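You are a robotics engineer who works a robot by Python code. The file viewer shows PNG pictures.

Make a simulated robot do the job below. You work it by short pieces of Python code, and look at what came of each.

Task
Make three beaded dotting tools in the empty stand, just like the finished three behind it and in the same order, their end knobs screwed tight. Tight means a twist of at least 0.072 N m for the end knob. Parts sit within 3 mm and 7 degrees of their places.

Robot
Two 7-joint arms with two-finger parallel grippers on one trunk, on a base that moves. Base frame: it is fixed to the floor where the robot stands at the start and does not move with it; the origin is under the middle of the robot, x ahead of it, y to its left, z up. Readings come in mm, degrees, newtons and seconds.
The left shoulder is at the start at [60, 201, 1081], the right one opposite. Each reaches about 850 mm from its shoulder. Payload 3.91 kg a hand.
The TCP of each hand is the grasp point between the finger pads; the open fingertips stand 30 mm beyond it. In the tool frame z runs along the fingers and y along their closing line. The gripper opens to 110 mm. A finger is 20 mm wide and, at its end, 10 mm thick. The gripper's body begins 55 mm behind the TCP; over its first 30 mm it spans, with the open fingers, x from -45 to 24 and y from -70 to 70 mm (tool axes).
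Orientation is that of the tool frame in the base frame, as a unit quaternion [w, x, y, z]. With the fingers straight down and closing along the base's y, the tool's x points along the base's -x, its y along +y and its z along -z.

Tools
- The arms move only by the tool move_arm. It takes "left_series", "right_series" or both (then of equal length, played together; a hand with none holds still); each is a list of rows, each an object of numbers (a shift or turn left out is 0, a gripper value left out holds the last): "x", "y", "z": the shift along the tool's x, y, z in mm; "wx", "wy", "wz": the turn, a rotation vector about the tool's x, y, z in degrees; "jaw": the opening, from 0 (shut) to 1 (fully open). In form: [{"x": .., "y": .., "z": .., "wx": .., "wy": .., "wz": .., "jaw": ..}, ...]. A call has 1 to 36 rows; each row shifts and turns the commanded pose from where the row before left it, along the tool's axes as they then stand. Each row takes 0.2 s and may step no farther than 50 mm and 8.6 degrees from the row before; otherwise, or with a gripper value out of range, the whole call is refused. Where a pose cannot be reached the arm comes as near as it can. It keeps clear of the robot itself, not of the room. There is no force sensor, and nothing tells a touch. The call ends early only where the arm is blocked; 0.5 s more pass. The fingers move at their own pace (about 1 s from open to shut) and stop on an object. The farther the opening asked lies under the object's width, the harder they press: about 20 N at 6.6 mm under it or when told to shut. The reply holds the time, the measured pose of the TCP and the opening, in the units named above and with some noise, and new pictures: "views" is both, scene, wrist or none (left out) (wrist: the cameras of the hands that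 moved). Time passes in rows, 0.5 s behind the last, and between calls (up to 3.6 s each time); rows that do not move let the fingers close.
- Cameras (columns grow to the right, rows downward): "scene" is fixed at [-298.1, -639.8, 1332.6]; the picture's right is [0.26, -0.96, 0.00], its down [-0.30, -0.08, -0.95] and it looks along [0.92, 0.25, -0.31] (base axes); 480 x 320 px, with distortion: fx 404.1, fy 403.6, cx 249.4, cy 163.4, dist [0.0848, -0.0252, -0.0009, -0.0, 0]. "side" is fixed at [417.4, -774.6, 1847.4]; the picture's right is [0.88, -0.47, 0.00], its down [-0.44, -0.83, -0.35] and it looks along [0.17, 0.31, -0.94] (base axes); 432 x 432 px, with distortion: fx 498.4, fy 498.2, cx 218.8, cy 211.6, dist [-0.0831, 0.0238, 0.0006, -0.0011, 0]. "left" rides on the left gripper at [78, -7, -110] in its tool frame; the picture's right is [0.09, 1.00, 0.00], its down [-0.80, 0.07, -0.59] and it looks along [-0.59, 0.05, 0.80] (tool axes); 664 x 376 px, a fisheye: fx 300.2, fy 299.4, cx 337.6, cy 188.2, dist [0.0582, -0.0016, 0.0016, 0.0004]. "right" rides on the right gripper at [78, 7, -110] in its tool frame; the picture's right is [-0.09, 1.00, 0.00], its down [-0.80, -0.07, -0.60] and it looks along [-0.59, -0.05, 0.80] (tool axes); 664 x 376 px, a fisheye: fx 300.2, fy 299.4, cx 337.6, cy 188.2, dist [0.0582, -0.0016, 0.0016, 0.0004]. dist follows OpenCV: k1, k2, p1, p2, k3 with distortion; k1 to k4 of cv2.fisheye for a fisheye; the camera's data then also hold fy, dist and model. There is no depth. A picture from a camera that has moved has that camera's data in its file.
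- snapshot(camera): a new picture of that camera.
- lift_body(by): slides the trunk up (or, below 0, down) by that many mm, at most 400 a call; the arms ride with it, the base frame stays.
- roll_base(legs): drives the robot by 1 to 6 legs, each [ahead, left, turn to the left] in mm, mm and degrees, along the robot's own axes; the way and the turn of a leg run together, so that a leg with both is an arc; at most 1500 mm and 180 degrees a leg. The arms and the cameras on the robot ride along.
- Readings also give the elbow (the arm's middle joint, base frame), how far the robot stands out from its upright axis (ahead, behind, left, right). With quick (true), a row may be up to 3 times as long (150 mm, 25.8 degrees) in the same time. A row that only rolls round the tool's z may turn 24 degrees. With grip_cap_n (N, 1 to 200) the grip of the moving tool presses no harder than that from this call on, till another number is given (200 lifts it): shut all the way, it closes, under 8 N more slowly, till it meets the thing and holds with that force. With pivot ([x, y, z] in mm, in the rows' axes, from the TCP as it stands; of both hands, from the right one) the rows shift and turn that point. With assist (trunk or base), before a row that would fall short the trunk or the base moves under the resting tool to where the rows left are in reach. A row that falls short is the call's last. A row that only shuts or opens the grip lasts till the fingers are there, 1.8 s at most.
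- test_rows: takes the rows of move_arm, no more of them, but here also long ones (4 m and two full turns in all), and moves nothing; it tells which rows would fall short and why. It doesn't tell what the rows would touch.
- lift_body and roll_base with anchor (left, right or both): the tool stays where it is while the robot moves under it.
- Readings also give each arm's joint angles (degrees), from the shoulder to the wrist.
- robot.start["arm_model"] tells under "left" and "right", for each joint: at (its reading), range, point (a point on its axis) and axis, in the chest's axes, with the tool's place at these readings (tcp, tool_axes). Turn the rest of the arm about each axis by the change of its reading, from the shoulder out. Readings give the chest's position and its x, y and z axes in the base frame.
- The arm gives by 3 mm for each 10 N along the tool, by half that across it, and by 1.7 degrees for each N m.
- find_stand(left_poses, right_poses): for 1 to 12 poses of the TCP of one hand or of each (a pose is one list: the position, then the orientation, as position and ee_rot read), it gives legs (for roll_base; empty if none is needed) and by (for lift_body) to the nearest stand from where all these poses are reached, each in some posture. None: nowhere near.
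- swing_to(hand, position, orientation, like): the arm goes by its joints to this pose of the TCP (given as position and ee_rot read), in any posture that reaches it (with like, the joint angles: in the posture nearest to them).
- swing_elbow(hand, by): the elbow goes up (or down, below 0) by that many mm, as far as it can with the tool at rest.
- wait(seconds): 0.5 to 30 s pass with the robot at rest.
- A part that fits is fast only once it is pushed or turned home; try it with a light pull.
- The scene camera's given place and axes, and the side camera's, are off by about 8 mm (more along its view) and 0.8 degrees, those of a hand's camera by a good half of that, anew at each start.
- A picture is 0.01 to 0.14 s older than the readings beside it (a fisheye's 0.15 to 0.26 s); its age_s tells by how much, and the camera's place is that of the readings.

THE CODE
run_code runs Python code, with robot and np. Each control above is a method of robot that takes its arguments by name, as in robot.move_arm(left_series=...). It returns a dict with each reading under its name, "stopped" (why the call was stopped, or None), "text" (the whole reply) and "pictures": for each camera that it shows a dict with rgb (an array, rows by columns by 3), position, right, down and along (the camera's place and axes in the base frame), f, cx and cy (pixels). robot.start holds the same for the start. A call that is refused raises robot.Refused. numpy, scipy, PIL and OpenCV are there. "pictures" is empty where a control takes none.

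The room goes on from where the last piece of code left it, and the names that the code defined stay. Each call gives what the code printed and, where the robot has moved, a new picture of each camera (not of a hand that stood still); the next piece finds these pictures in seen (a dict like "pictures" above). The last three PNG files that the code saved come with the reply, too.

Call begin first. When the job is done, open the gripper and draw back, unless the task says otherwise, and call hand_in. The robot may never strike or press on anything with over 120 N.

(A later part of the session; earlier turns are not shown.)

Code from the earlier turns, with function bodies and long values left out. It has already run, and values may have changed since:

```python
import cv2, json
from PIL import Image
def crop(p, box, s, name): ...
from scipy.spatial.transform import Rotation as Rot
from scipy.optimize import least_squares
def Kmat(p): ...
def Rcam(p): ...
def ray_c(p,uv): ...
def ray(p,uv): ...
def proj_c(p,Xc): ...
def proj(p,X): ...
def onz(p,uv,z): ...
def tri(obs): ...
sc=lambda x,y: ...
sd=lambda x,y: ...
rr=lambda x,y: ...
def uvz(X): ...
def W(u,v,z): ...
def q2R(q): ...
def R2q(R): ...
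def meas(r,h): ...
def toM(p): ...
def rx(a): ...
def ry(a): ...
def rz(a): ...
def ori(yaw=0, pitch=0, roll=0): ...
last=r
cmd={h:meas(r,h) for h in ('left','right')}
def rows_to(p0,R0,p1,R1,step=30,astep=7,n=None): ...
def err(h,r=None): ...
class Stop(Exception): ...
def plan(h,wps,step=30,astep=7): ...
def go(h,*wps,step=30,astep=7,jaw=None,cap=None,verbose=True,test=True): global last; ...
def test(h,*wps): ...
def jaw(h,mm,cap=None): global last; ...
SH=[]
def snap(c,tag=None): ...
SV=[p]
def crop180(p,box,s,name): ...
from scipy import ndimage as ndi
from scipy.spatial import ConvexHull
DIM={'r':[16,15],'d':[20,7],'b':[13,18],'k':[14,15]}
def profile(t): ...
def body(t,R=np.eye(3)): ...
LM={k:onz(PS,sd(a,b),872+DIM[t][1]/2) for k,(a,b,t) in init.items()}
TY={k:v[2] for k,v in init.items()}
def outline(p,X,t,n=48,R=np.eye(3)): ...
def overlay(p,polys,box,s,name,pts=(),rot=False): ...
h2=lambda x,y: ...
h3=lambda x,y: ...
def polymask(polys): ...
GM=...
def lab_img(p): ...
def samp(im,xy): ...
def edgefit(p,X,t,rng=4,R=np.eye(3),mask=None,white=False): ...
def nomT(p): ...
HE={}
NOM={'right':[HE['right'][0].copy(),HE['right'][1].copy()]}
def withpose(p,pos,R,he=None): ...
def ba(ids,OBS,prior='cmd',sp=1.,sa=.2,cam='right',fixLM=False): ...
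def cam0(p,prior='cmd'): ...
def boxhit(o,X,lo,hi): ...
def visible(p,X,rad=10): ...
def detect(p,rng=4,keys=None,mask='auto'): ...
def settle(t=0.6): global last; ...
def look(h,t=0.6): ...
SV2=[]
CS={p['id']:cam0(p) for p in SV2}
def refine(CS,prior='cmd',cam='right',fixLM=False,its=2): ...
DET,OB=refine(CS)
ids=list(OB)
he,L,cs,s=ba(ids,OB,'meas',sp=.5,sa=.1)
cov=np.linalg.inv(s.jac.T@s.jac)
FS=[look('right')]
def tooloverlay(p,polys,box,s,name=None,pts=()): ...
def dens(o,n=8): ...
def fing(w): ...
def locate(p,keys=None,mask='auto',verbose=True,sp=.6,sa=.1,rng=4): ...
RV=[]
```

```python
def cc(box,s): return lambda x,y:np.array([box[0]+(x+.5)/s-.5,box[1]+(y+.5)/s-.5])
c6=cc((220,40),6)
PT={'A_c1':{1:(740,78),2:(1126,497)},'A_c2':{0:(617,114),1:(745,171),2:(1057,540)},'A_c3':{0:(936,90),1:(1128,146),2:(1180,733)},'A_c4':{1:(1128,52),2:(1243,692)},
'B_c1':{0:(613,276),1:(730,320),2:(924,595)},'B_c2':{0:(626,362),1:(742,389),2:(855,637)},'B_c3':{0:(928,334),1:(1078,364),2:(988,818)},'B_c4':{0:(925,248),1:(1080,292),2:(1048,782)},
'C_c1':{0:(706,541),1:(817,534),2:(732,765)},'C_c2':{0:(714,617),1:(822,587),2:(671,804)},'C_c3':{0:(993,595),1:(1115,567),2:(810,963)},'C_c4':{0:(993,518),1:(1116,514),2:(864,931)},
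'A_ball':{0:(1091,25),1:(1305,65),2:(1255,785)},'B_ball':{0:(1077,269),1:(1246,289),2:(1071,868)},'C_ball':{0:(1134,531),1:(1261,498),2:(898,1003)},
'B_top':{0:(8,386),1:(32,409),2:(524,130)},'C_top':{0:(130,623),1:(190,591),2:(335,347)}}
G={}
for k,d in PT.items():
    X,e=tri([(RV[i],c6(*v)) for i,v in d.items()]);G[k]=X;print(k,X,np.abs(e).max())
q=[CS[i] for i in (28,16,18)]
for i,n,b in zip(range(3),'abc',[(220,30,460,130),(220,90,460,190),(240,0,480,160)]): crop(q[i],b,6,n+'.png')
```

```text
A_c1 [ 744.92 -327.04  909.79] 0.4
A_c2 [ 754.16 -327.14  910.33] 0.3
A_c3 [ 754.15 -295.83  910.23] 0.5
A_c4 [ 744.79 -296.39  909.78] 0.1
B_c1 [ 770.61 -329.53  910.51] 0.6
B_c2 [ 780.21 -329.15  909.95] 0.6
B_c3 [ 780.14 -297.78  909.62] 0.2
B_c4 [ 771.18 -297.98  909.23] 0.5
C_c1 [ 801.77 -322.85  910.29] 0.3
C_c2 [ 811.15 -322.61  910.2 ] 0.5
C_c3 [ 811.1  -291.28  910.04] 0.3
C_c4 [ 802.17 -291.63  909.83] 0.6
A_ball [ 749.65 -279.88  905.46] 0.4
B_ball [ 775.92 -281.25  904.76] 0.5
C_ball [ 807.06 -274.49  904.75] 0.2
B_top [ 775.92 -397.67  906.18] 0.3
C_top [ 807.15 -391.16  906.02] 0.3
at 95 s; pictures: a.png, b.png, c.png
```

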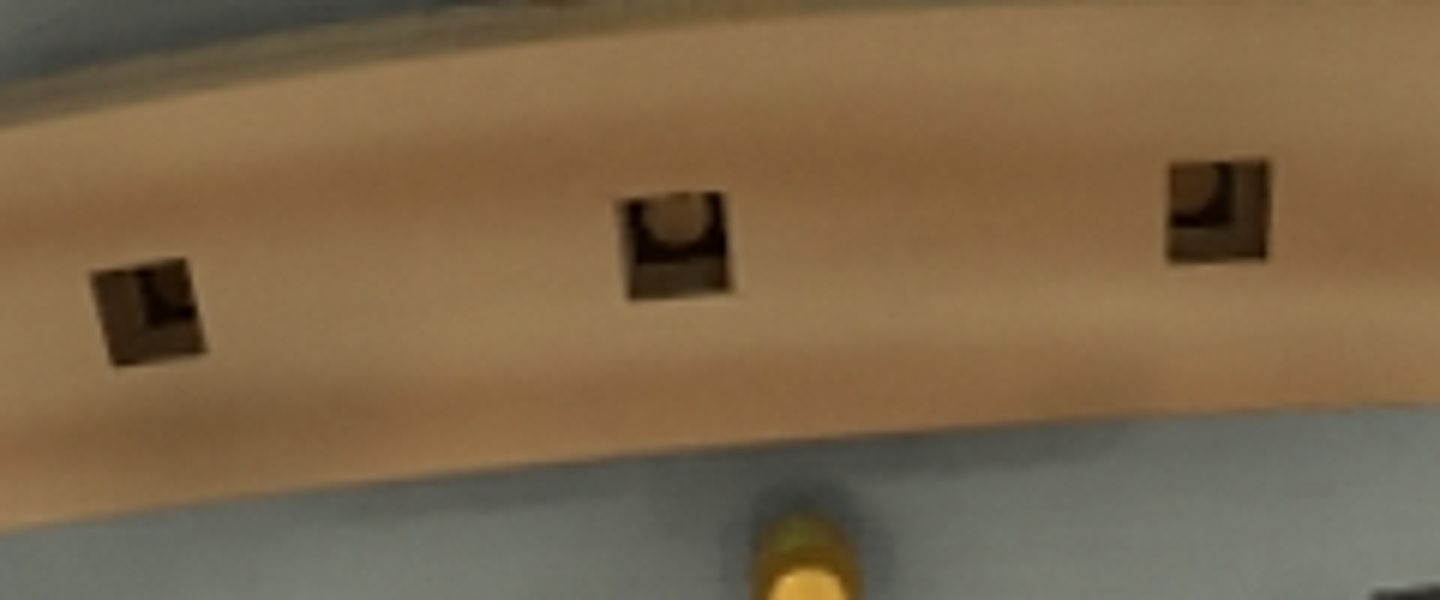

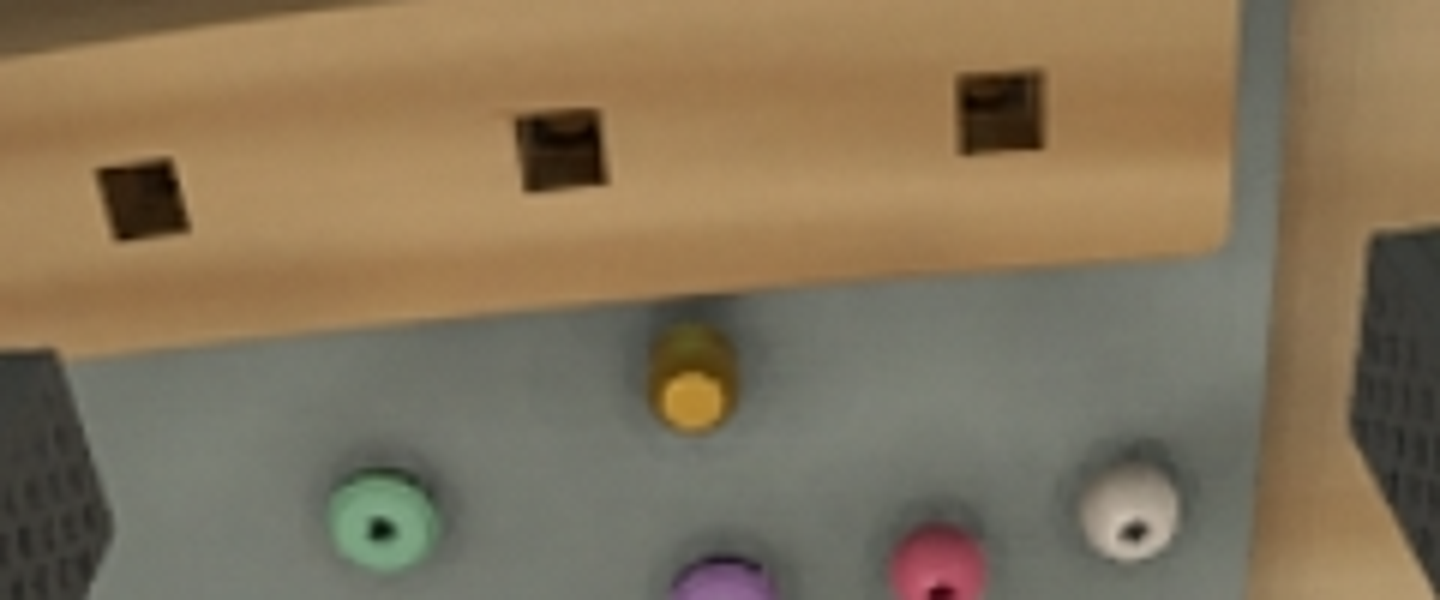

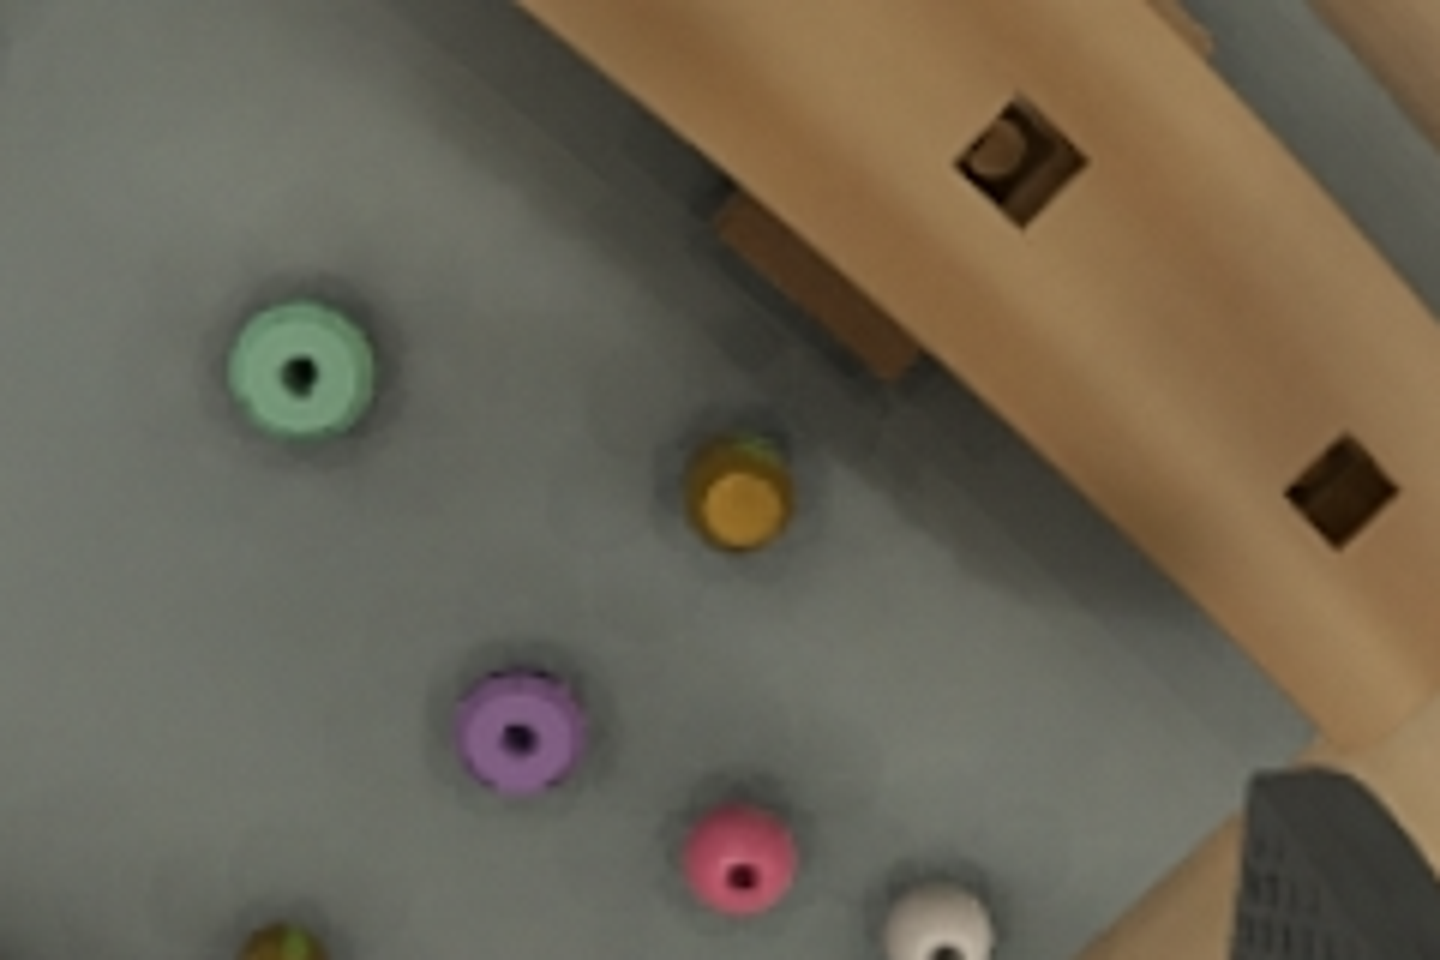

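```python
a6=cc((220,30),6);b6=cc((220,90),6);d6=cc((240,0),6)
HP={'h3':{0:[(90,271),(187,258),(206,352),(112,367)],1:[(96,168),(172,159),(190,231),(114,241)]},
'h2':{0:[(618,199),(724,191),(734,292),(627,300)],1:[(515,116),(600,109),(608,184),(524,191)],2:[(953,162),(1020,92),(1088,160),(1022,230)]},
'h1':{0:[(1169,162),(1271,159),(1269,261),(1167,264)],1:[(958,74),(1043,71),(1045,150),(960,155)],2:[(1284,492),(1347,433),(1400,488),(1338,551)]}}
ff=[a6,b6,d6]
HOLE={}
for k,d in HP.items():
    cs_=[tri([(q[i],ff[i](*v[j])) for i,v in d.items()]) for j in range(4)]
    print(k,[c[0] for c in cs_],max(np.abs(c[1]).max() for c in cs_)); HOLE[k]=np.mean([c[0] for c in cs_],0); print(HOLE[k])
def sq(c,s,yaw=0): return np.array(c)+np.array([[-1,-1,0],[-1,1,0],[1,1,0],[1,-1,0]])*s/2@rz(yaw).T
def seg_edges(p,A,B,n=8,rng=3,sign=0,trim=.15,ch=0):
    # returns 3D sample pts, image normals, measured image pts, strength
    t=np.linspace(trim,1-trim,n)[:,None]; X=A*(1-t)+B*t; uv=proj(p,X); tg=proj(p,X+(B-A)*1e-3)-uv; tg/=np.linalg.norm(tg,axis=1)[:,None]
    nr=np.c_[tg[:,1],-tg[:,0]]; s=np.arange(-rng-1,rng+1.01,.25)
    f=samp(lab_img(p),uv[:,None]+s[None,:,None]*nr[:,None])
    g=ndi.gaussian_filter1d(f,2.,axis=1,order=1,mode='nearest')[:,4:-4]*4; ss=s[4:-4]
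    g=np.linalg.norm(g[...,ch],axis=-1) if isinstance(ch,list) else (np.abs(g[...,ch]) if sign==0 else sign*g[...,ch])
    j=np.clip(g.argmax(1),1,len(ss)-2); a,b,c=[g[np.arange(n),j+k] for k in (-1,0,1)]
    d=ss[j]+.25*np.clip(.5*(a-c)/np.minimum(a-2*b+c,-1e-6),-1,1)
    ok=(uv[:,0]>5)&(uv[:,0]<658)&(uv[:,1]>3)&(uv[:,1]<372)
    return t[:,0],nr,uv+d[:,None]*nr,b*ok
def inmask(mask,uv,m=3):
    u=np.clip(uv[:,0].astype(int),0,663);v=np.clip(uv[:,1].astype(int),0,375)
    return cv2.dilate(mask,np.ones((2*m+1,2*m+1)))[v,u]>0
for k in HOLE:
    x=np.r_[HOLE[k],10.5,0]
    for it in range(2):
        ms=[]
        for i,p in CS.items():
            S=sq(x[:3],x[3],x[4]); uv=proj(p,S)
            if inmask(GM['right'],uv).any() or uv.min()<4 or uv[:,1].max()>370 or uv[:,0].max()>650: continue
            for j in range(4):
                t,nr,m,w=seg_edges(p,S[j],S[(j+1)%4],5,1.5,trim=.25); ms.append((p,j,t,nr,m))
        def f(x):
            S=sq(x[:3],x[3],x[4]); return np.concatenate([np.sum((proj(p,S[j]*(1-t[:,None])+S[(j+1)%4]*t[:,None])-m)*nr,1) for p,j,t,nr,m in ms])
        s=least_squares(f,x,loss='soft_l1',f_scale=.2);x=s.x
    print(k,x,len(ms)//4,s.fun.std());HOLE[k]=x[:3]
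FV=[cam0(SV[7],'meas'),cam0(SV[8],'meas'),cam0(SV[6],'meas')]
f1=lambda x,y:cc((200,60),4.5)(1214-x,944-y); f2=lambda x,y:cc((200,40),4.5)(1214-x,1034-y)
for k,a,b in [('t1 knobtop',(277,362),(267,428)),('t2 knobtop',(679,333),(696,396)),('t1 ur',(293,508),(279,598)),('t1 pr',(336,778),(318,933)),('t2 wr',(684,528),(709,622)),('t2 pr',(687,610),(716,722)),('t3 gr',(1031,675),(1108,797)),('t3 wr',(1037,598),(1106,706))]:
    print(k,*tri([(FV[0],f1(*a)),(FV[1],f2(*b))]))
```

```text
h3 [array([ 561.82, -187.74,  935.64]), array([ 562.17, -177.4 ,  935.23]), array([ 572.52, -177.55,  935.07]), array([ 572.71, -188.28,  934.79])] 0.3
[ 567.31 -182.74  935.18]
h2 [array([ 568.15, -133.2 ,  919.82]), array([ 563.64, -125.65,  924.01]), array([ 565.75, -123.33,  949.4 ]), array([ 569.61, -130.06,  947.27])] 8.8
[ 566.79 -128.06  935.13]
h1 [array([567.89, -74.07, 919.88]), array([562.93, -67.95, 925.57]), array([565.15, -72.65, 950.56]), array([569.68, -78.39, 946.91])] 7.1
[566.41 -73.27 935.73]
h3 [ 567.55 -183.11  934.62   10.5     0.5 ] 9 0.19905142692939665
h2 [ 567.13 -128.06  934.73   10.53    0.13] 8 0.26536239184288235
h1 [566.79 -72.98 934.85  10.54   0.64] 6 0.19934068973486038
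t1 knobtop [ 794.88  -68.97 1027.61] [array([ 0.4, -0.1]), array([-0.4,  0. ])]
t2 knobtop [ 795.24 -129.22 1027.39] [array([ 0.1, -0. ]), array([-0.1,  0. ])]
t1 ur [ 795.78  -68.29 1003.47] [array([ 0.2, -0. ]), array([-0.2,  0. ])]
t1 pr [793.38 -68.89 954.23] [array([-0.,  0.]), array([ 0., -0.])]
t2 wr [ 795.36 -128.78  995.23] [array([ 0.4, -0. ]), array([-0.4,  0. ])]
t2 pr [ 794.99 -128.75  980.71] [array([ 0.5, -0. ]), array([-0.5,  0. ])]
t3 gr [ 793.98 -188.09  961.55] [array([1. , 0.1]), array([-1.1,  0. ])]
t3 wr [ 796.88 -189.3   975.09] [array([0.8, 0.1]), array([-0.9,  0. ])]
at 95 s; pictures: none, as the robot has not moved
```

```python
go('right',([700,-400,1060],ori(-60,0)),([620,-480,1080],ori(-30,0)))
e=err('left'); 
GM['left']=polymask([[(664*2-x,y) for x,y in []] or [(470,240),(480,305),(425,420),(650,440),(915,455),(868,340),(880,278),(912,278),(945,335),(975,338),(1040,455),(1085,462),(1105,570),(1170,670),(1170,752),(150,752),(160,620),(235,520),(220,480),(265,395),(300,395),(372,292),(400,285),(435,242)]])
LV=[]
for pos,o in [([560,-110,1060],ori(0)),([640,-110,1060],ori(0)),([640,-130,1060],ori(-45)),([620,-130,1060],ori(-90)),([620,-100,1060],ori(40,0)),([620,-150,1060],ori(-20,-15,15)),([620,-150,1060],ori(0,20,-15)),([740,10,1070],ori(-60,10)),([790,30,1030],ori(-90,20)),([600,30,1020],ori(-90,40))]:
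    t=test('left',(pos,o))
    if 'every row' not in t: print(pos,t); continue
    go('left',(pos,o),verbose=False); LV.append(look('left'))
HE['left']=[np.array([78,-7,-110.]),Rot.from_matrix(np.array([nomT(p)[1] for p in LV])).mean().as_matrix()]
NOM['left']=[HE['left'][0].copy(),HE['left'][1].copy()]
for i,n in ((1,'a.png'),(-3,'b.png'),(-2,'c.png')):
    pp=cam0(LV[i],'meas'); overlay(pp,[outline(pp,LM[k],TY[k])[0] for k in LM],(0,0,664,376),2,n)
```

```text
right at [ 620. -480. 1080.] err [1.26 1.05 0.9 ] [-0.02 -0.23  0.06] w 109.9 J [4.4, 21.7, -10.6, 80.3, -16.1, 73.7, 20.0] chestz 1080.6
at 126 s; pictures: scene, right, left, side, a.png, b.png, c.png
```

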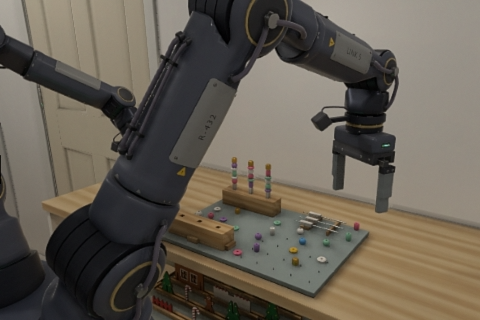

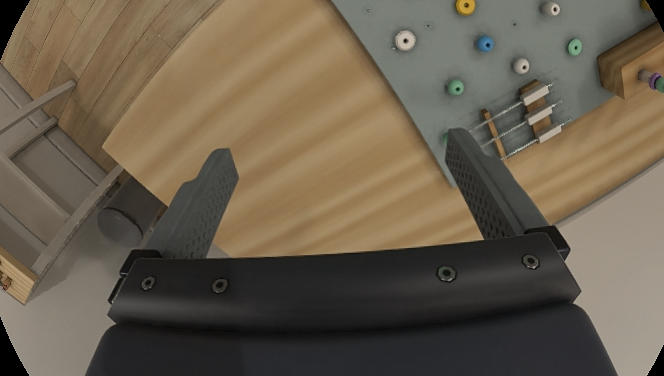

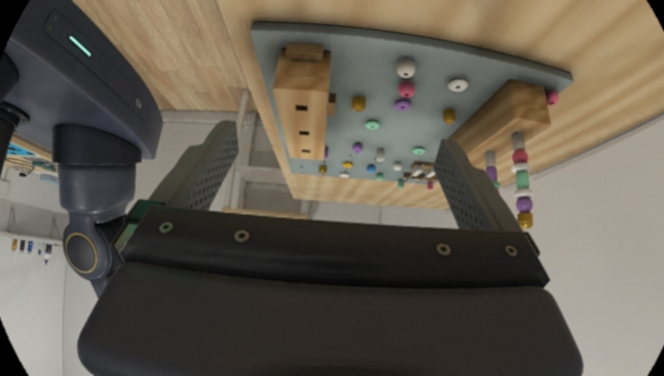

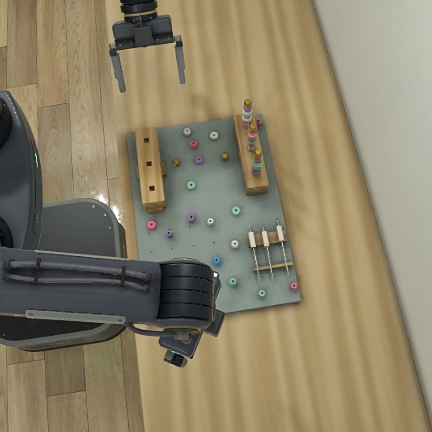

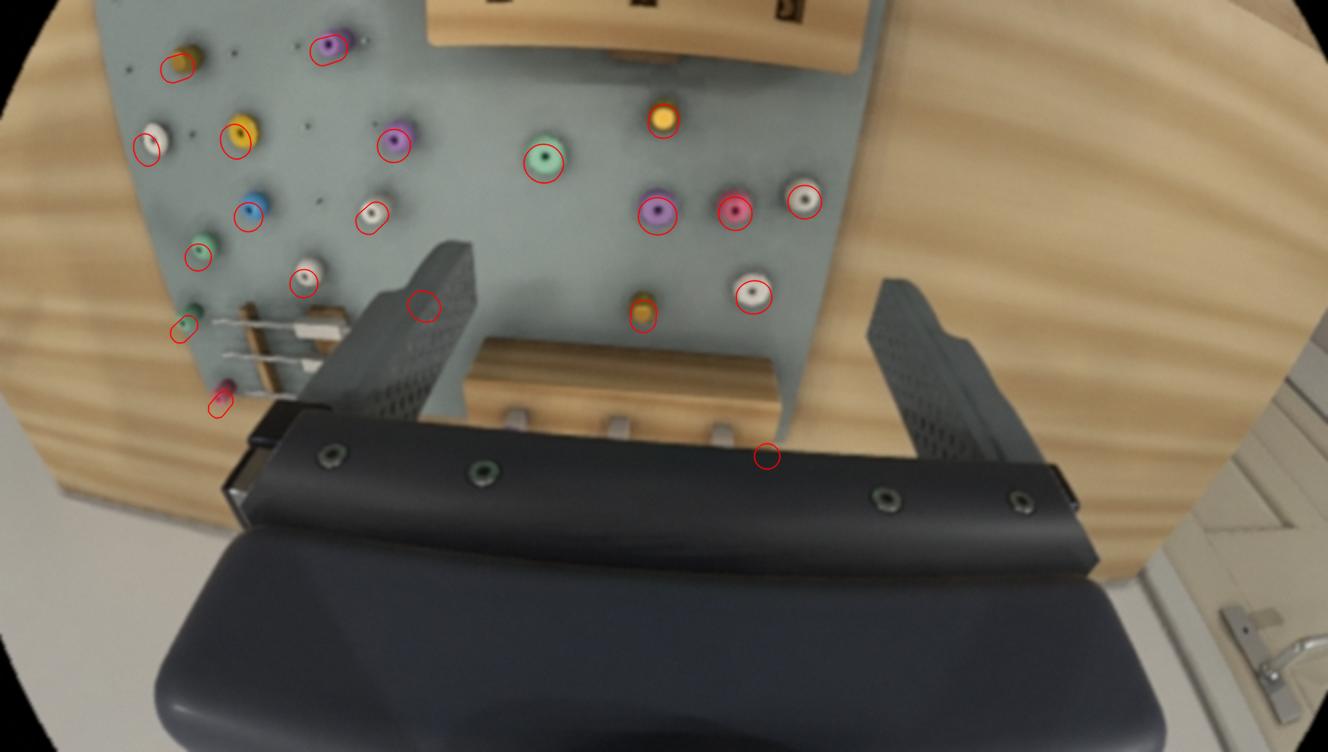

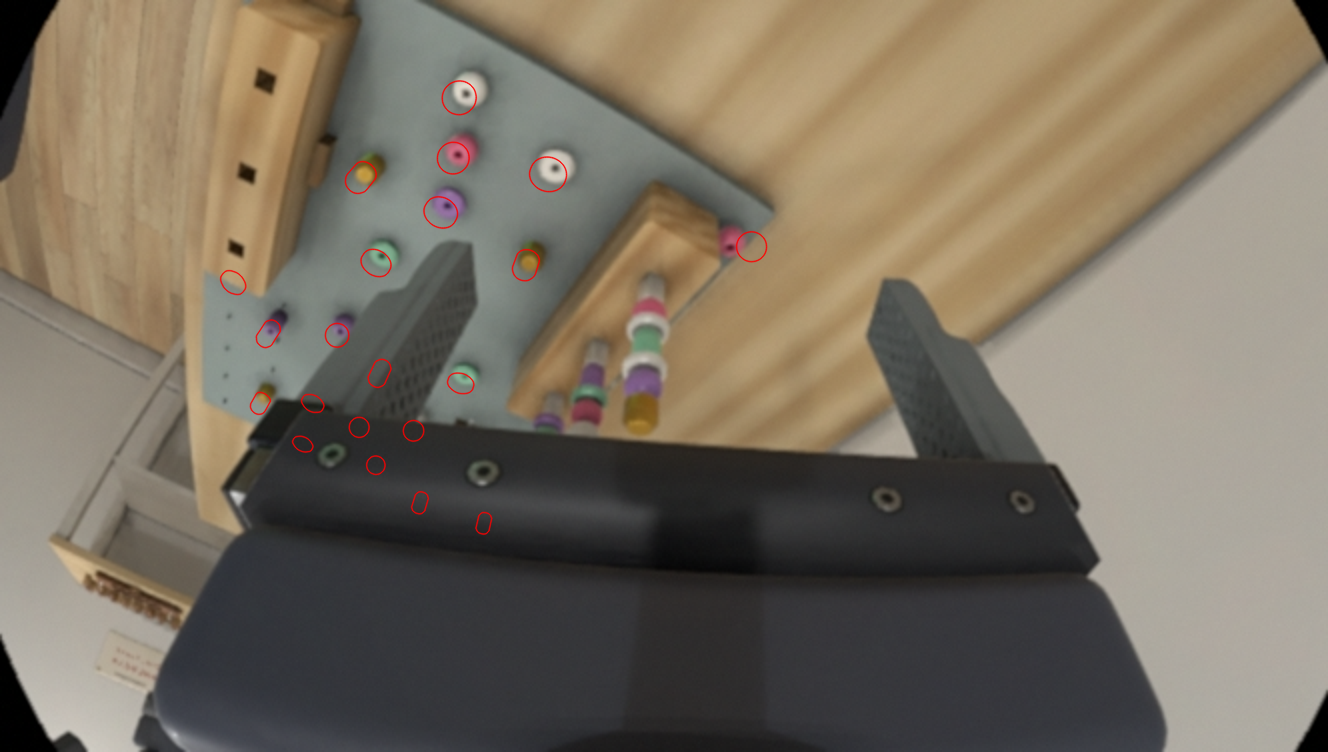

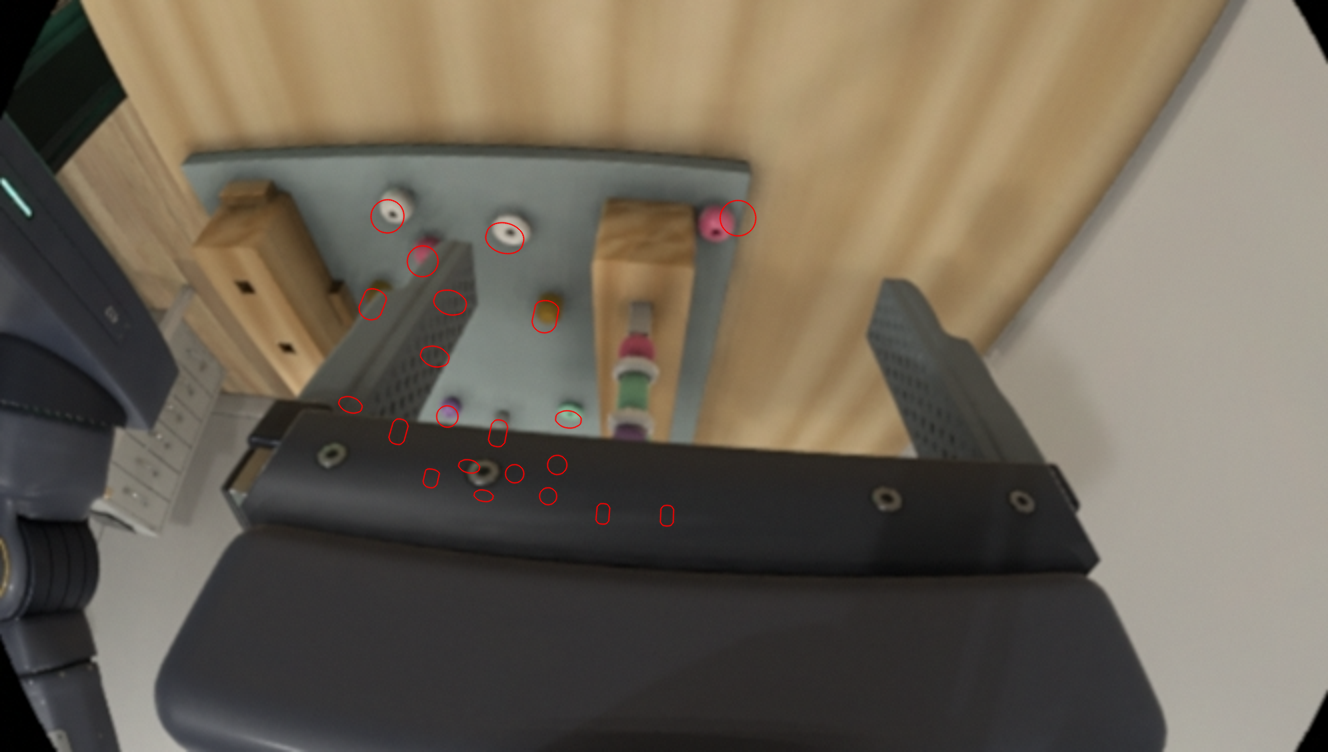

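```python
BOX=[([547,-210,890],[587,-45,935]),([765,-220,890],[800,-38,935]),([775,-200,890],[795,-60,1030])]
pr2=LM.pop('pr2')
CL={p['id']:cam0(p,'meas') for p in LV}
for it in range(3):
    DETL={i:detect(CL[i],7 if it==0 else 3) for i in CL}
    OL={i:{k:e['uv'] for k,e in d.items()} for i,d in DETL.items()}
    ids=[i for i in OL if len(OL[i])>=2]
    he,L,cs,s=ba(ids,OL,'meas',sp=.6,sa=.1,cam='left',fixLM=True); HE['left']=he; CL={i:cam0(SH[i],'meas') for i in CL}; CL.update(cs)
    print([len(OL[i]) for i in OL],s.x[:6],s.cost)
print(s.x[6:].reshape(-1,6))
for i in ids: print(i,np.sqrt(np.mean([(proj(CL[i],LM[k])-OL[i][k])**2 for k in OL[i]])))
l7,l8,l9=[CL[p['id']] for p in LV[-3:]]
crop(l7,(300,70,420,230),7,'a.png');crop(l8,(280,60,400,230),7,'b.png');crop(l9,(420,60,600,240),6,'c.png')
```

```text
[14, 17, 10, 9, 10, 11, 14, 7, 3, 16] [-1.32  0.25 -4.65 -0.1  -0.18 -0.56] 58.0920194257902
[14, 17, 11, 10, 10, 11, 15, 8, 4, 16] [-1.45  0.21 -4.68 -0.08 -0.17 -0.55] 83.81682302021194
[14, 17, 11, 10, 10, 11, 15, 8, 4, 16] [-1.45  0.21 -4.68 -0.08 -0.17 -0.55] 83.47772594609313
[[-0.17 -0.25 -0.19 -0.06  0.05 -0.01]
 [-0.19  1.57  1.21 -0.    0.03  0.02]
 [ 0.51  0.02 -0.16  0.03 -0.04 -0.05]
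 [ 0.04 -0.1  -0.97  0.03 -0.01  0.11]
 [-1.26  0.8   0.54  0.04  0.08  0.01]
 [-0.18  0.34  0.43 -0.06  0.01  0.05]
 [ 0.94 -1.08  0.05 -0.   -0.06 -0.04]
 [-0.9  -0.75  0.23 -0.01  0.05 -0.05]
 [-0.34  0.82  0.11 -0.03 -0.02 -0.02]
 [-1.01 -0.7  -0.22 -0.06 -0.02  0.02]]
37 0.09646338839816444
38 0.1336671201005747
39 0.2965909277572736
40 0.27423323613471123
41 0.10904937113595656
42 0.11202753932835921
43 0.1803320663466222
44 0.1978815882463251
45 0.30644228989735117
46 0.26012505349607806
at 126 s; pictures: a.png, b.png, c.png
```

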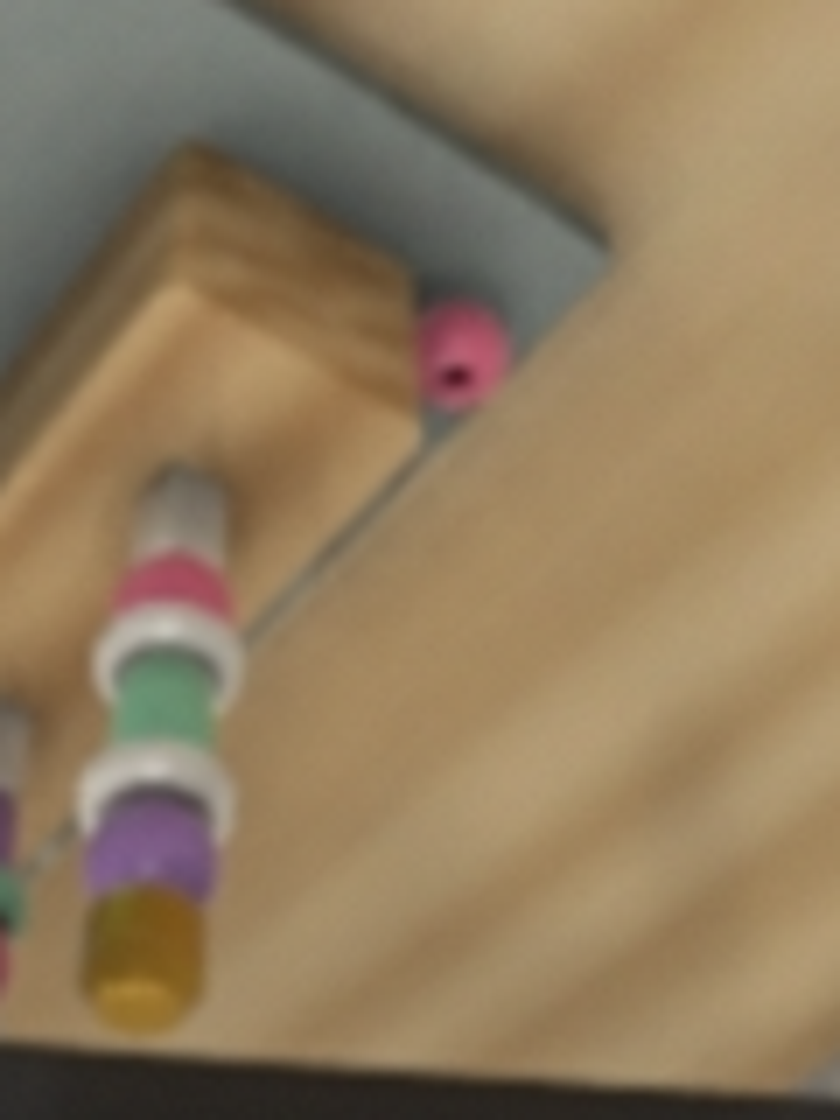

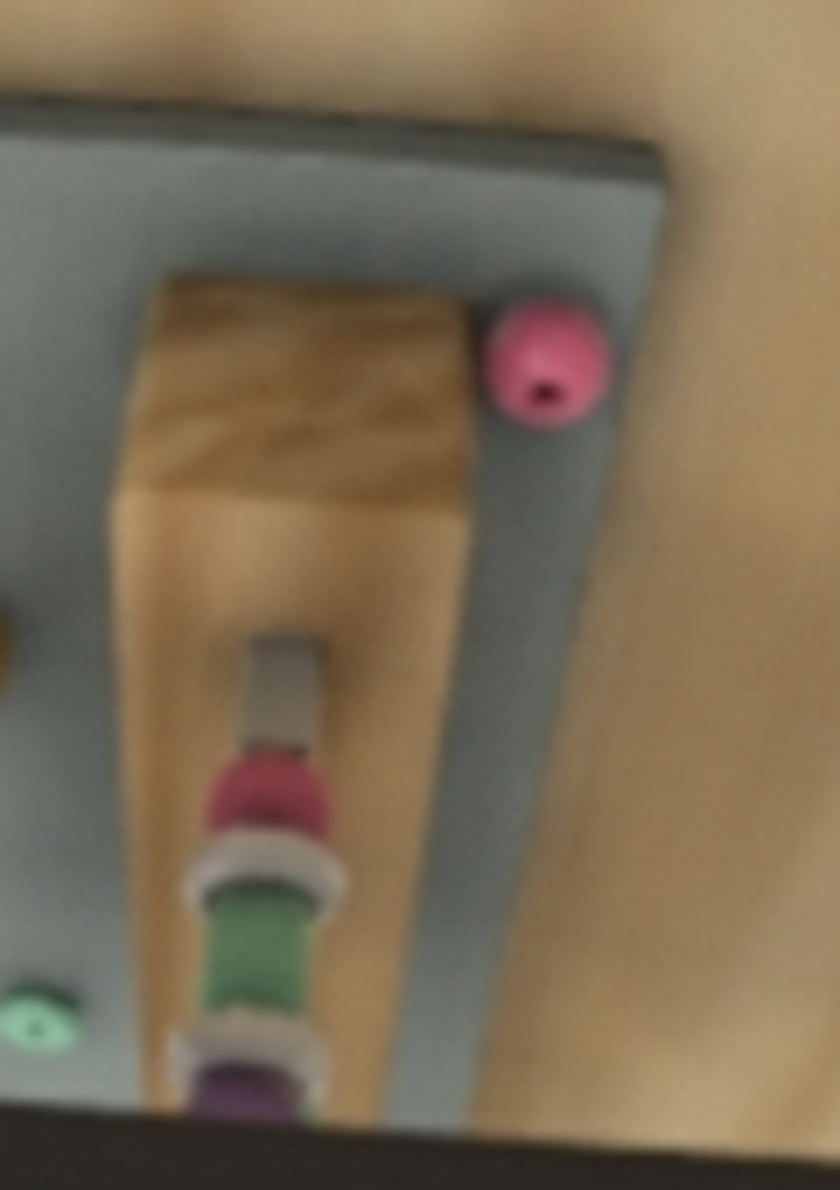

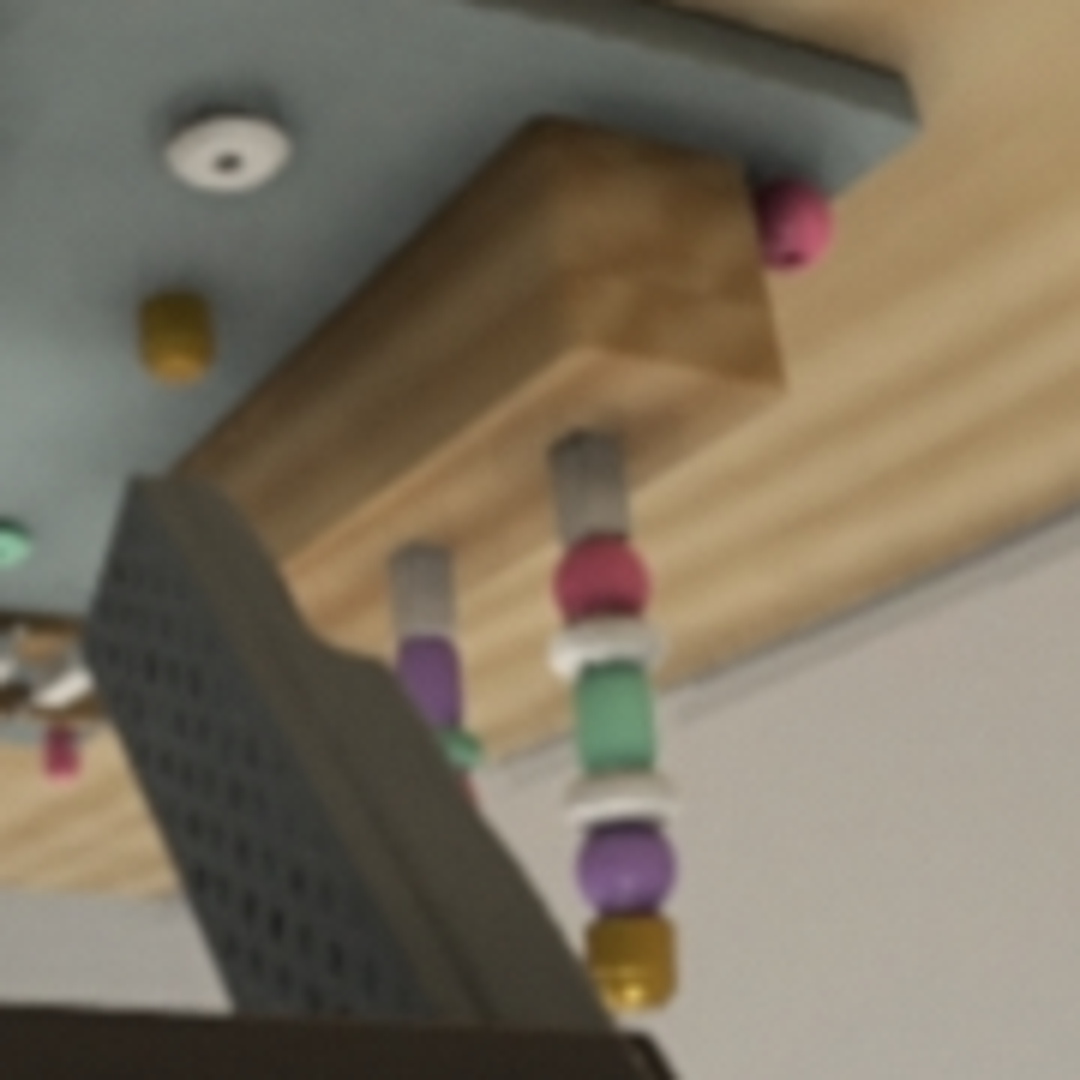

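```python
g7=cc((300,70),7);g8=cc((280,60),7);g9=cc((420,60),6)
for k,a,b,c in [('pr2',(456,353),(548,361),(786,226)),('top near',(181,286),(113,492),(578,348)),('top far',(420,428),(472,516),(787,388)),('bot near',(195,140),(165,273),(540,117)),('bot far',(415,270),(466,298),(741,164)),('matcorner',(610,262),(666,186),(920,125)),('t1 pr',(174,603),(270,804),(602,583)),('t1 ur',(152,857),None,(626,867)),('t1 knob',(145,955),None,(632,960))]:
    X,e=tri([(pp,g(*v)) for pp,g,v in ((l7,g7,a),(l8,g8,b),(l9,g9,c)) if v]); print(k,X,np.abs(e).max()); G[k]=X
LM['pr2']=G['pr2']
RODS={'A':np.array([749.6,-327.4,905.]),'B':np.array([775.6,-329.5,905.]),'C':np.array([806.6,-323.0,905.])}  # handle's top-face centre
def pickpose(top,s0=13,h0=3.5,al=45,yaw=0):
    R=ori(-90+yaw,-al); c=top+rz(yaw)@np.array([0,s0,h0]); return c-30*R[:,2],R
for k in 'ABC':
    p_,R_=pickpose(RODS[k]); print(k,p_,R_[:,2],test('right',(p_+[0,0,80],R_),(p_,R_)))
for k in HOLE:
    R_=ori(0,45); p_=HOLE[k]+[-3.5,0,10]-30*R_[:,2]; print(k,test('right',(np.array([600,-300,1050]),ori(0,45)),(p_+[0,0,50],R_),(p_,R_)))
```

```text
pr2 [808.53 -46.54 899.63] 0.2
top near [755.55 -42.28 934.72] 0.9
top far [798.03 -43.4  932.75] 0.7
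bot near [756.54 -43.04 892.58] 0.2
bot far [796.85 -42.05 892.89] 0.6
matcorner [820.96 -22.75 890.34] 0.4
t1 pr [776.57 -70.94 959.01] 0.4
t1 ur [ 776.09  -70.5  1005.75] 0.2
t1 knob [ 776.72  -71.15 1020.14] 0.3
A [ 749.6  -335.61  929.71] [-0.    0.71 -0.71] every row is in reach
B [ 775.6  -337.71  929.71] [-0.    0.71 -0.71] every row is in reach
C [ 806.6  -331.21  929.71] [-0.    0.71 -0.71] every row is in reach
h3 every row is in reach
h2 every row is in reach
h1 every row is in reach
at 126 s; pictures: scene, side
```

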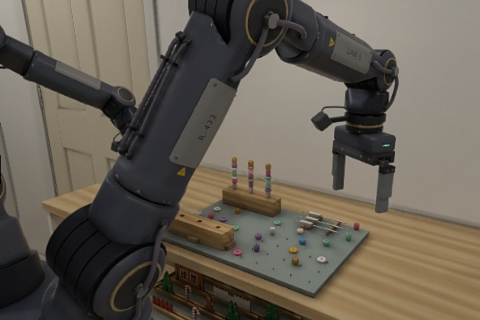

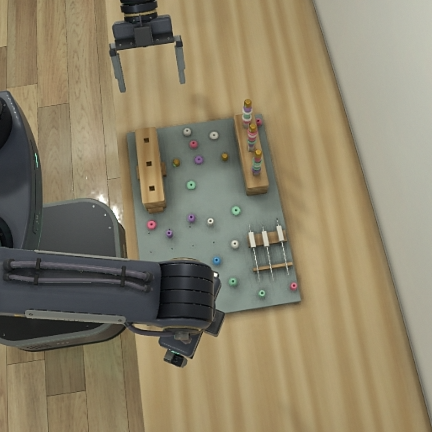

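```python
def boxpts(lo,hi,d=4):
    g=[np.linspace(a,b,max(2,int(np.ceil((b-a)/d))+1)) for a,b in zip(lo,hi)]
    P_=np.stack(np.meshgrid(*g,indexing='ij'),-1).reshape(-1,3)
    return P_[((P_==np.array(lo))|(P_==np.array(hi))).any(1)]
def fboxes(w):
    out=[]
    for s in (-1,1):
        for (a,b,z0,z1) in ((w/2+.5,w/2+11,2,30),(w/2+.5,w/2+17,-55,3)):
            out.append(([-10,min(s*a,s*b),z0],[10,max(s*a,s*b),z1]))
    return out
BODY=np.vstack([boxpts([-45,-70,-85],[24,70,-55],5),boxpts([-45,-70,-130],[32,70,-85],5),boxpts([-45,-45,-260],[45,45,-130],8)])
def grip_pts(h,w):
    yc=7 if h=='right' else -7
    return {'finger':np.vstack([boxpts(lo,hi,2) for lo,hi in fboxes(w)]),'body':BODY,'cam':boxpts([58,yc-24,-145],[110,yc+24,-92],5)}
def sdbox(P_,lo,hi):
    q=np.maximum(np.array(lo)-P_,P_-np.array(hi)); return np.linalg.norm(np.maximum(q,0),axis=1)+np.minimum(q.max(1),0)
def sdcyl(P_,c,r,z0,z1):
    q=np.c_[np.hypot(P_[:,0]-c[0],P_[:,1]-c[1])-r,np.maximum(z0-P_[:,2],P_[:,2]-z1)]; return np.linalg.norm(np.maximum(q,0),axis=1)+np.minimum(q.max(1),0)
MATZ=893.
OBX={'table':([488,-1000,0],[1050,420,885]),'mat':([520,-442,880],[822,-22,MATZ]),'stand':([547,-213,890],[587.5,-43,935]),'fstand':([756,-213,890],[797,-42,935]),'rack1':([741,-323,890],[815,-298,900]),'rack2':([741,-377,890],[815,-368,904]),'wall':([1020,-2000,0],[1100,2000,3000])}
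for k,t in RODS.items():
    OBX['rod'+k]=(t+[-5,0,-5],t+[5,32,5]); OBX['shaft'+k]=(t+[-1.5,-69,-1.5],t+[1.5,49,1.5])
OCY={'ft%d'%i:((776.5+.4*i,-71-55*i),9.5,930,1029) for i in range(3)}
def clearance(h,pos,R,w,skip=(),n=4):
    res=[]
    for nm,g in grip_pts(h,w).items():
        P_=pos+g@R.T
        for k,(lo,hi) in OBX.items():
            if k not in skip: res.append((sdbox(P_,lo,hi).min(),nm,k))
        for k,a in OCY.items():
            if k not in skip: res.append((sdcyl(P_,*a).min(),nm,k))
        for k,X in LM.items():
            if k not in skip: res.append((sdcyl(P_,X,DIM[TY[k]][0]/2,MATZ,MATZ+DIM[TY[k]][1]).min(),nm,k))
    res.sort(); return [(round(float(a),1),b,c) for a,b,c in res[:n]]
def pathclear(h,wps,w,skip=()):
    p,R=cmd[h];best=(1e9,)
    for wp in wps:
        p1,R1=(np.array(wp[0],float),wp[1]) if isinstance(wp,tuple) else (np.array(wp,float),R)
        rv=Rot.from_matrix(R.T@R1).as_rotvec(); n=max(1,int(np.linalg.norm(p1-p)/12),int(np.degrees(np.linalg.norm(rv))/5))
        for t in np.linspace(0,1,n+1)[1:]:
            c=clearance(h,p+(p1-p)*t,R@Rot.from_rotvec(rv*t).as_matrix(),w,skip,1)[0]
            if c[0]<best[0]: best=c+(np.round(p+(p1-p)*t),)
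        p,R=p1,R1
    return best
def sgo(h,*wps,minc=8,skip=(),**kw):
    c=pathclear(h,wps,max(last[h+'_width'],kw.get('jaw') or 0),skip)
    if c[0]<minc: raise Stop('clearance %s'%(c,))
    t=test(h,*wps)
    if 'every row' not in t: raise Stop(t)
    return go(h,*wps,**kw)
BM={'right':polymask([[(270,515),(700,505),(1090,462),(1165,585),(1328,752),(0,752),(215,610)]]),'left':polymask([[(290,410),(650,438),(1055,460),(1105,570),(1170,670),(1170,752),(150,752),(160,620),(235,520)]])}
def gmask(h,w):
    m=BM[h].copy(); q=withpose(dict(SH[0] if h=='right' else LV[0]),np.zeros(3),np.eye(3))
    for lo,hi in fboxes(w):
        uv=proj(q,boxpts(lo,hi,10)); cv2.fillConvexPoly(m,np.round(uv[ConvexHull(uv).vertices]).astype(np.int32),1)
    return m
def see(h,t=.6,**kw):
    p=look(h,t); return locate(p,mask=gmask(h,p['w']),**kw)
def rodpolys(top,Rr):
    # Rr columns: a (across), d (towards ball), h
    c=lambda a,s,h:top+Rr@np.array([a,s,h])
    P_=[[c(-5,s,-5),c(5,s,-5),c(5,s,5),c(-5,s,5)] for s in (0,32)]+[[c(a,0,h),c(a,32,h)] for a in (-5,5) for h in (-5,5)]+[[c(0,-68.3,0),c(0,0,0)],[c(0,32,0),c(0,48.5,0)]]
    return [dens(o) for o in P_]
p_,R_=pickpose(RODS['A'],s0=11)
print(clearance('right',p_,R_,15))
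jaw('right',15)
sgo('right',([700,-400,1040],ori(-80,-20)),(p_+[0,0,30],R_))
p=see('right')
overlay(p,[proj(p,o) for k in RODS for o in rodpolys(RODS[k],np.eye(3))],(240,40,440,240),6,'a.png')
```

```text
[(1.5, 'finger', 'rack1'), (2.5, 'finger', 'rodB'), (3.0, 'finger', 'rodA'), (6.0, 'finger', 'shaftB')]
right at [ 749.6  -337.61  959.71] err [1.19 1.39 3.79] [-0.04  0.    0.22] w 14.5 J [14.0, 54.8, -3.8, 55.6, 27.5, 78.5, 66.1] chestz 1081.3
loc 47 7 d [ 0.57  0.27 -0.04  0.04  0.09  0.04] rms 0.11
at 131 s; pictures: scene, right, side, a.png
```

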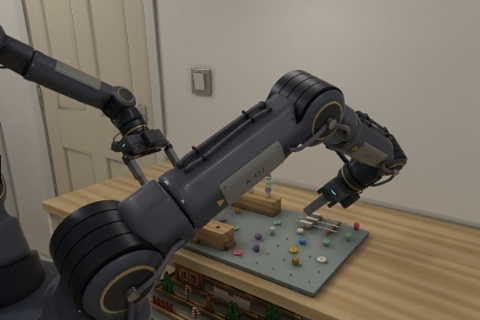

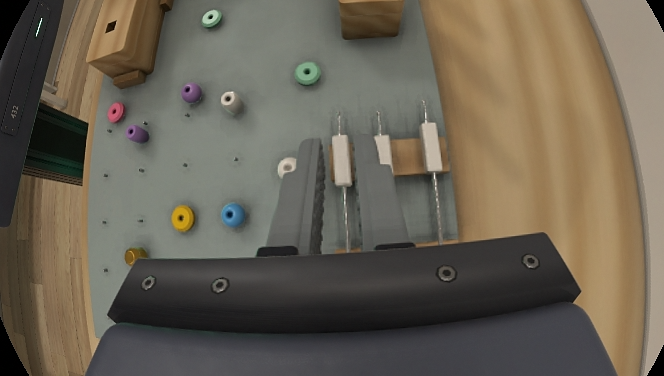

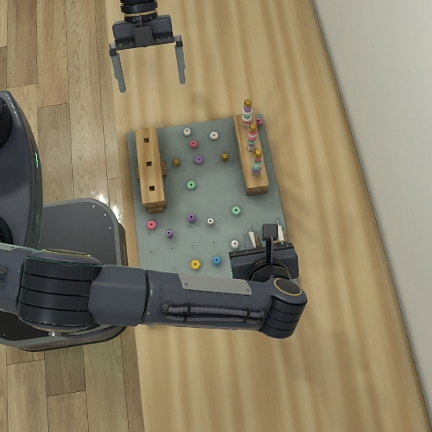

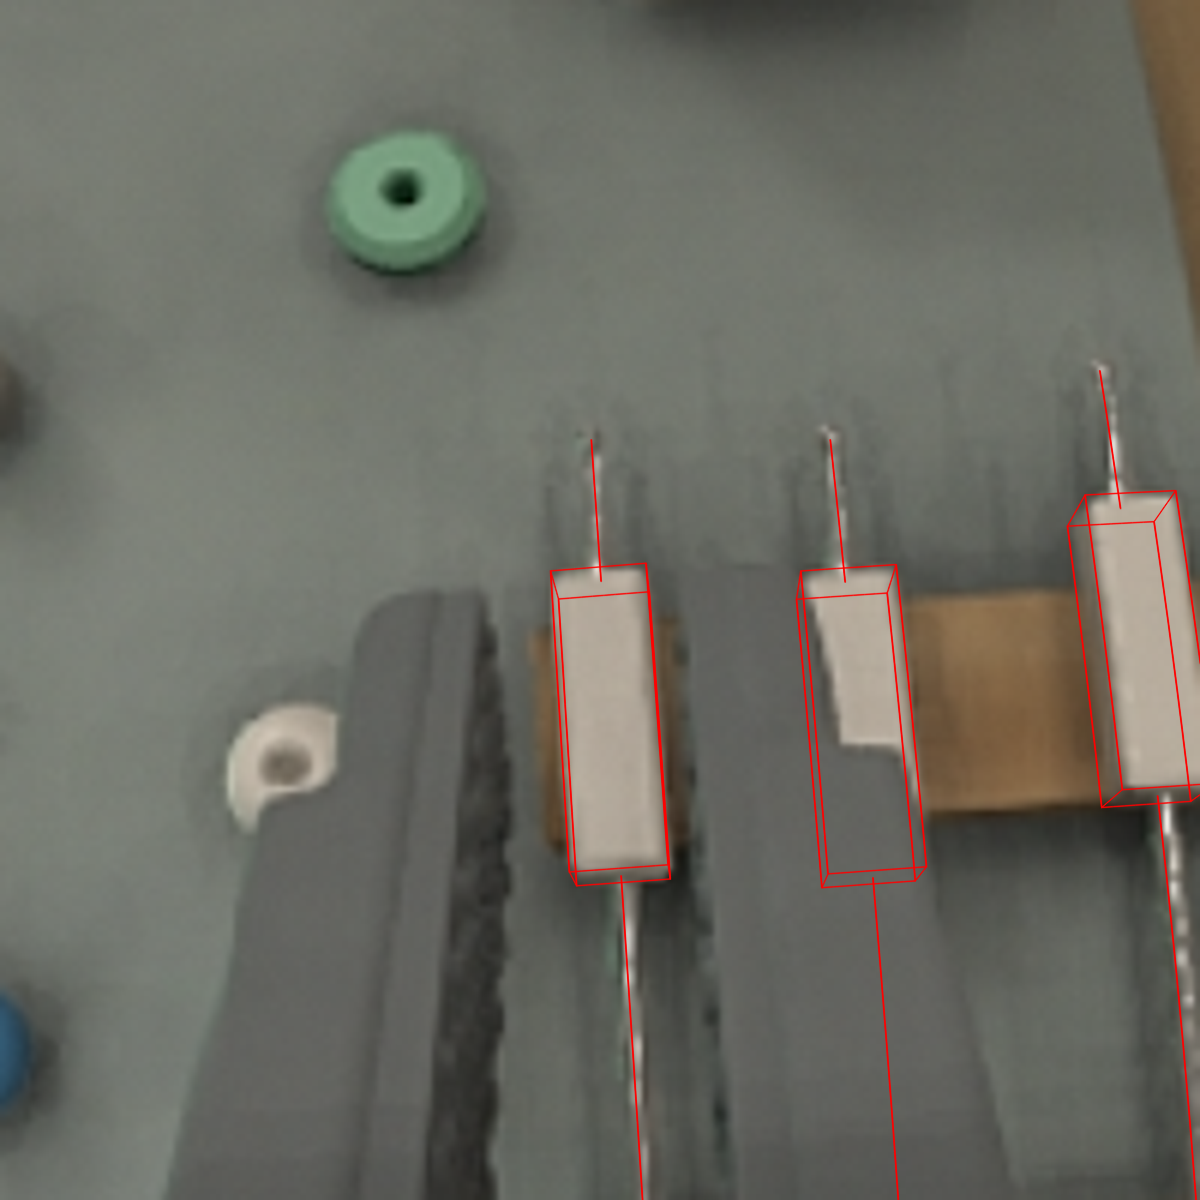

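```python
def rdiff(Ra,Rb): return np.degrees(Rot.from_matrix(Ra@Rb.T).as_rotvec())
def servo(h,pos,R,p=None,tol=.3,its=4,step=10,verbose=True,rot=True,**kw):
    pos=np.array(pos,float)
    if p is None: p=see(h,verbose=False,**kw)
    for i in range(its):
        d=pos-p['tool'][0]; a=rdiff(R,p['tool'][1])
        if np.abs(d).max()<tol and np.abs(a).max()<.25: break
        R1=Rot.from_rotvec(np.radians(a)).as_matrix()@cmd[h][1] if (rot and np.abs(a).max()>.15) else cmd[h][1]
        go(h,(cmd[h][0]+d,R1),step=step,verbose=False); p=see(h,verbose=False,**kw)
        if verbose: print('  moved',d,'-> res',p['tool'][0]-pos,rdiff(p['tool'][1],R),'nlm',p['nlm'],'meas-true',p['meas'][0]-p['tool'][0])
    return p
p=servo('right',p_+[0,0,12],R_,p)
p=servo('right',p_+[0,0,0.3],R_,p,step=5)
overlay(p,[proj(p,o) for k in RODS for o in rodpolys(RODS[k],np.eye(3))],(270,70,410,230),7,'a.png')
```

```text
moved [ -0.32  -0.93 -20.65] -> res [ 0.07  0.37 -0.9 ] [-0.06  0.12  0.15] nlm 7 meas-true [-0.12 -0.27 -0.31]
  moved [-0.07 -0.37  0.9 ] -> res [-0.14 -0.43 -0.25] [ 0.25 -0.22 -0.32] nlm 7 meas-true [-0.42 -0.72  1.14]
  moved [0.14 0.43 0.25] -> res [-0.06 -0.26  0.25] [-0.13  0.18  0.14] nlm 7 meas-true [ 0.4  -0.14  0.74]
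  moved [  0.06   0.26 -11.95] -> res [-0.01  0.04 -0.9 ] [ 0.21 -0.05  0.23] nlm 7 meas-true [-0.77  0.    1.38]
  moved [ 0.01 -0.04  0.9 ] -> res [0.38 0.62 0.19] [ 0.25  0.07 -0.28] nlm 7 meas-true [-0.13  0.43  0.89]
  moved [-0.38 -0.62 -0.19] -> res [ 0.39 -0.6  -0.34] [-0.16 -0.12  0.28] nlm 7 meas-true [-1.16  0.65  0.92]
  moved [-0.39  0.6   0.34] -> res [-1.    0.31 -0.12] [-0.09 -0.05 -0.29] nlm 7 meas-true [ 0.1  -0.51  0.61]
at 139 s; pictures: scene, right, side, a.png
```

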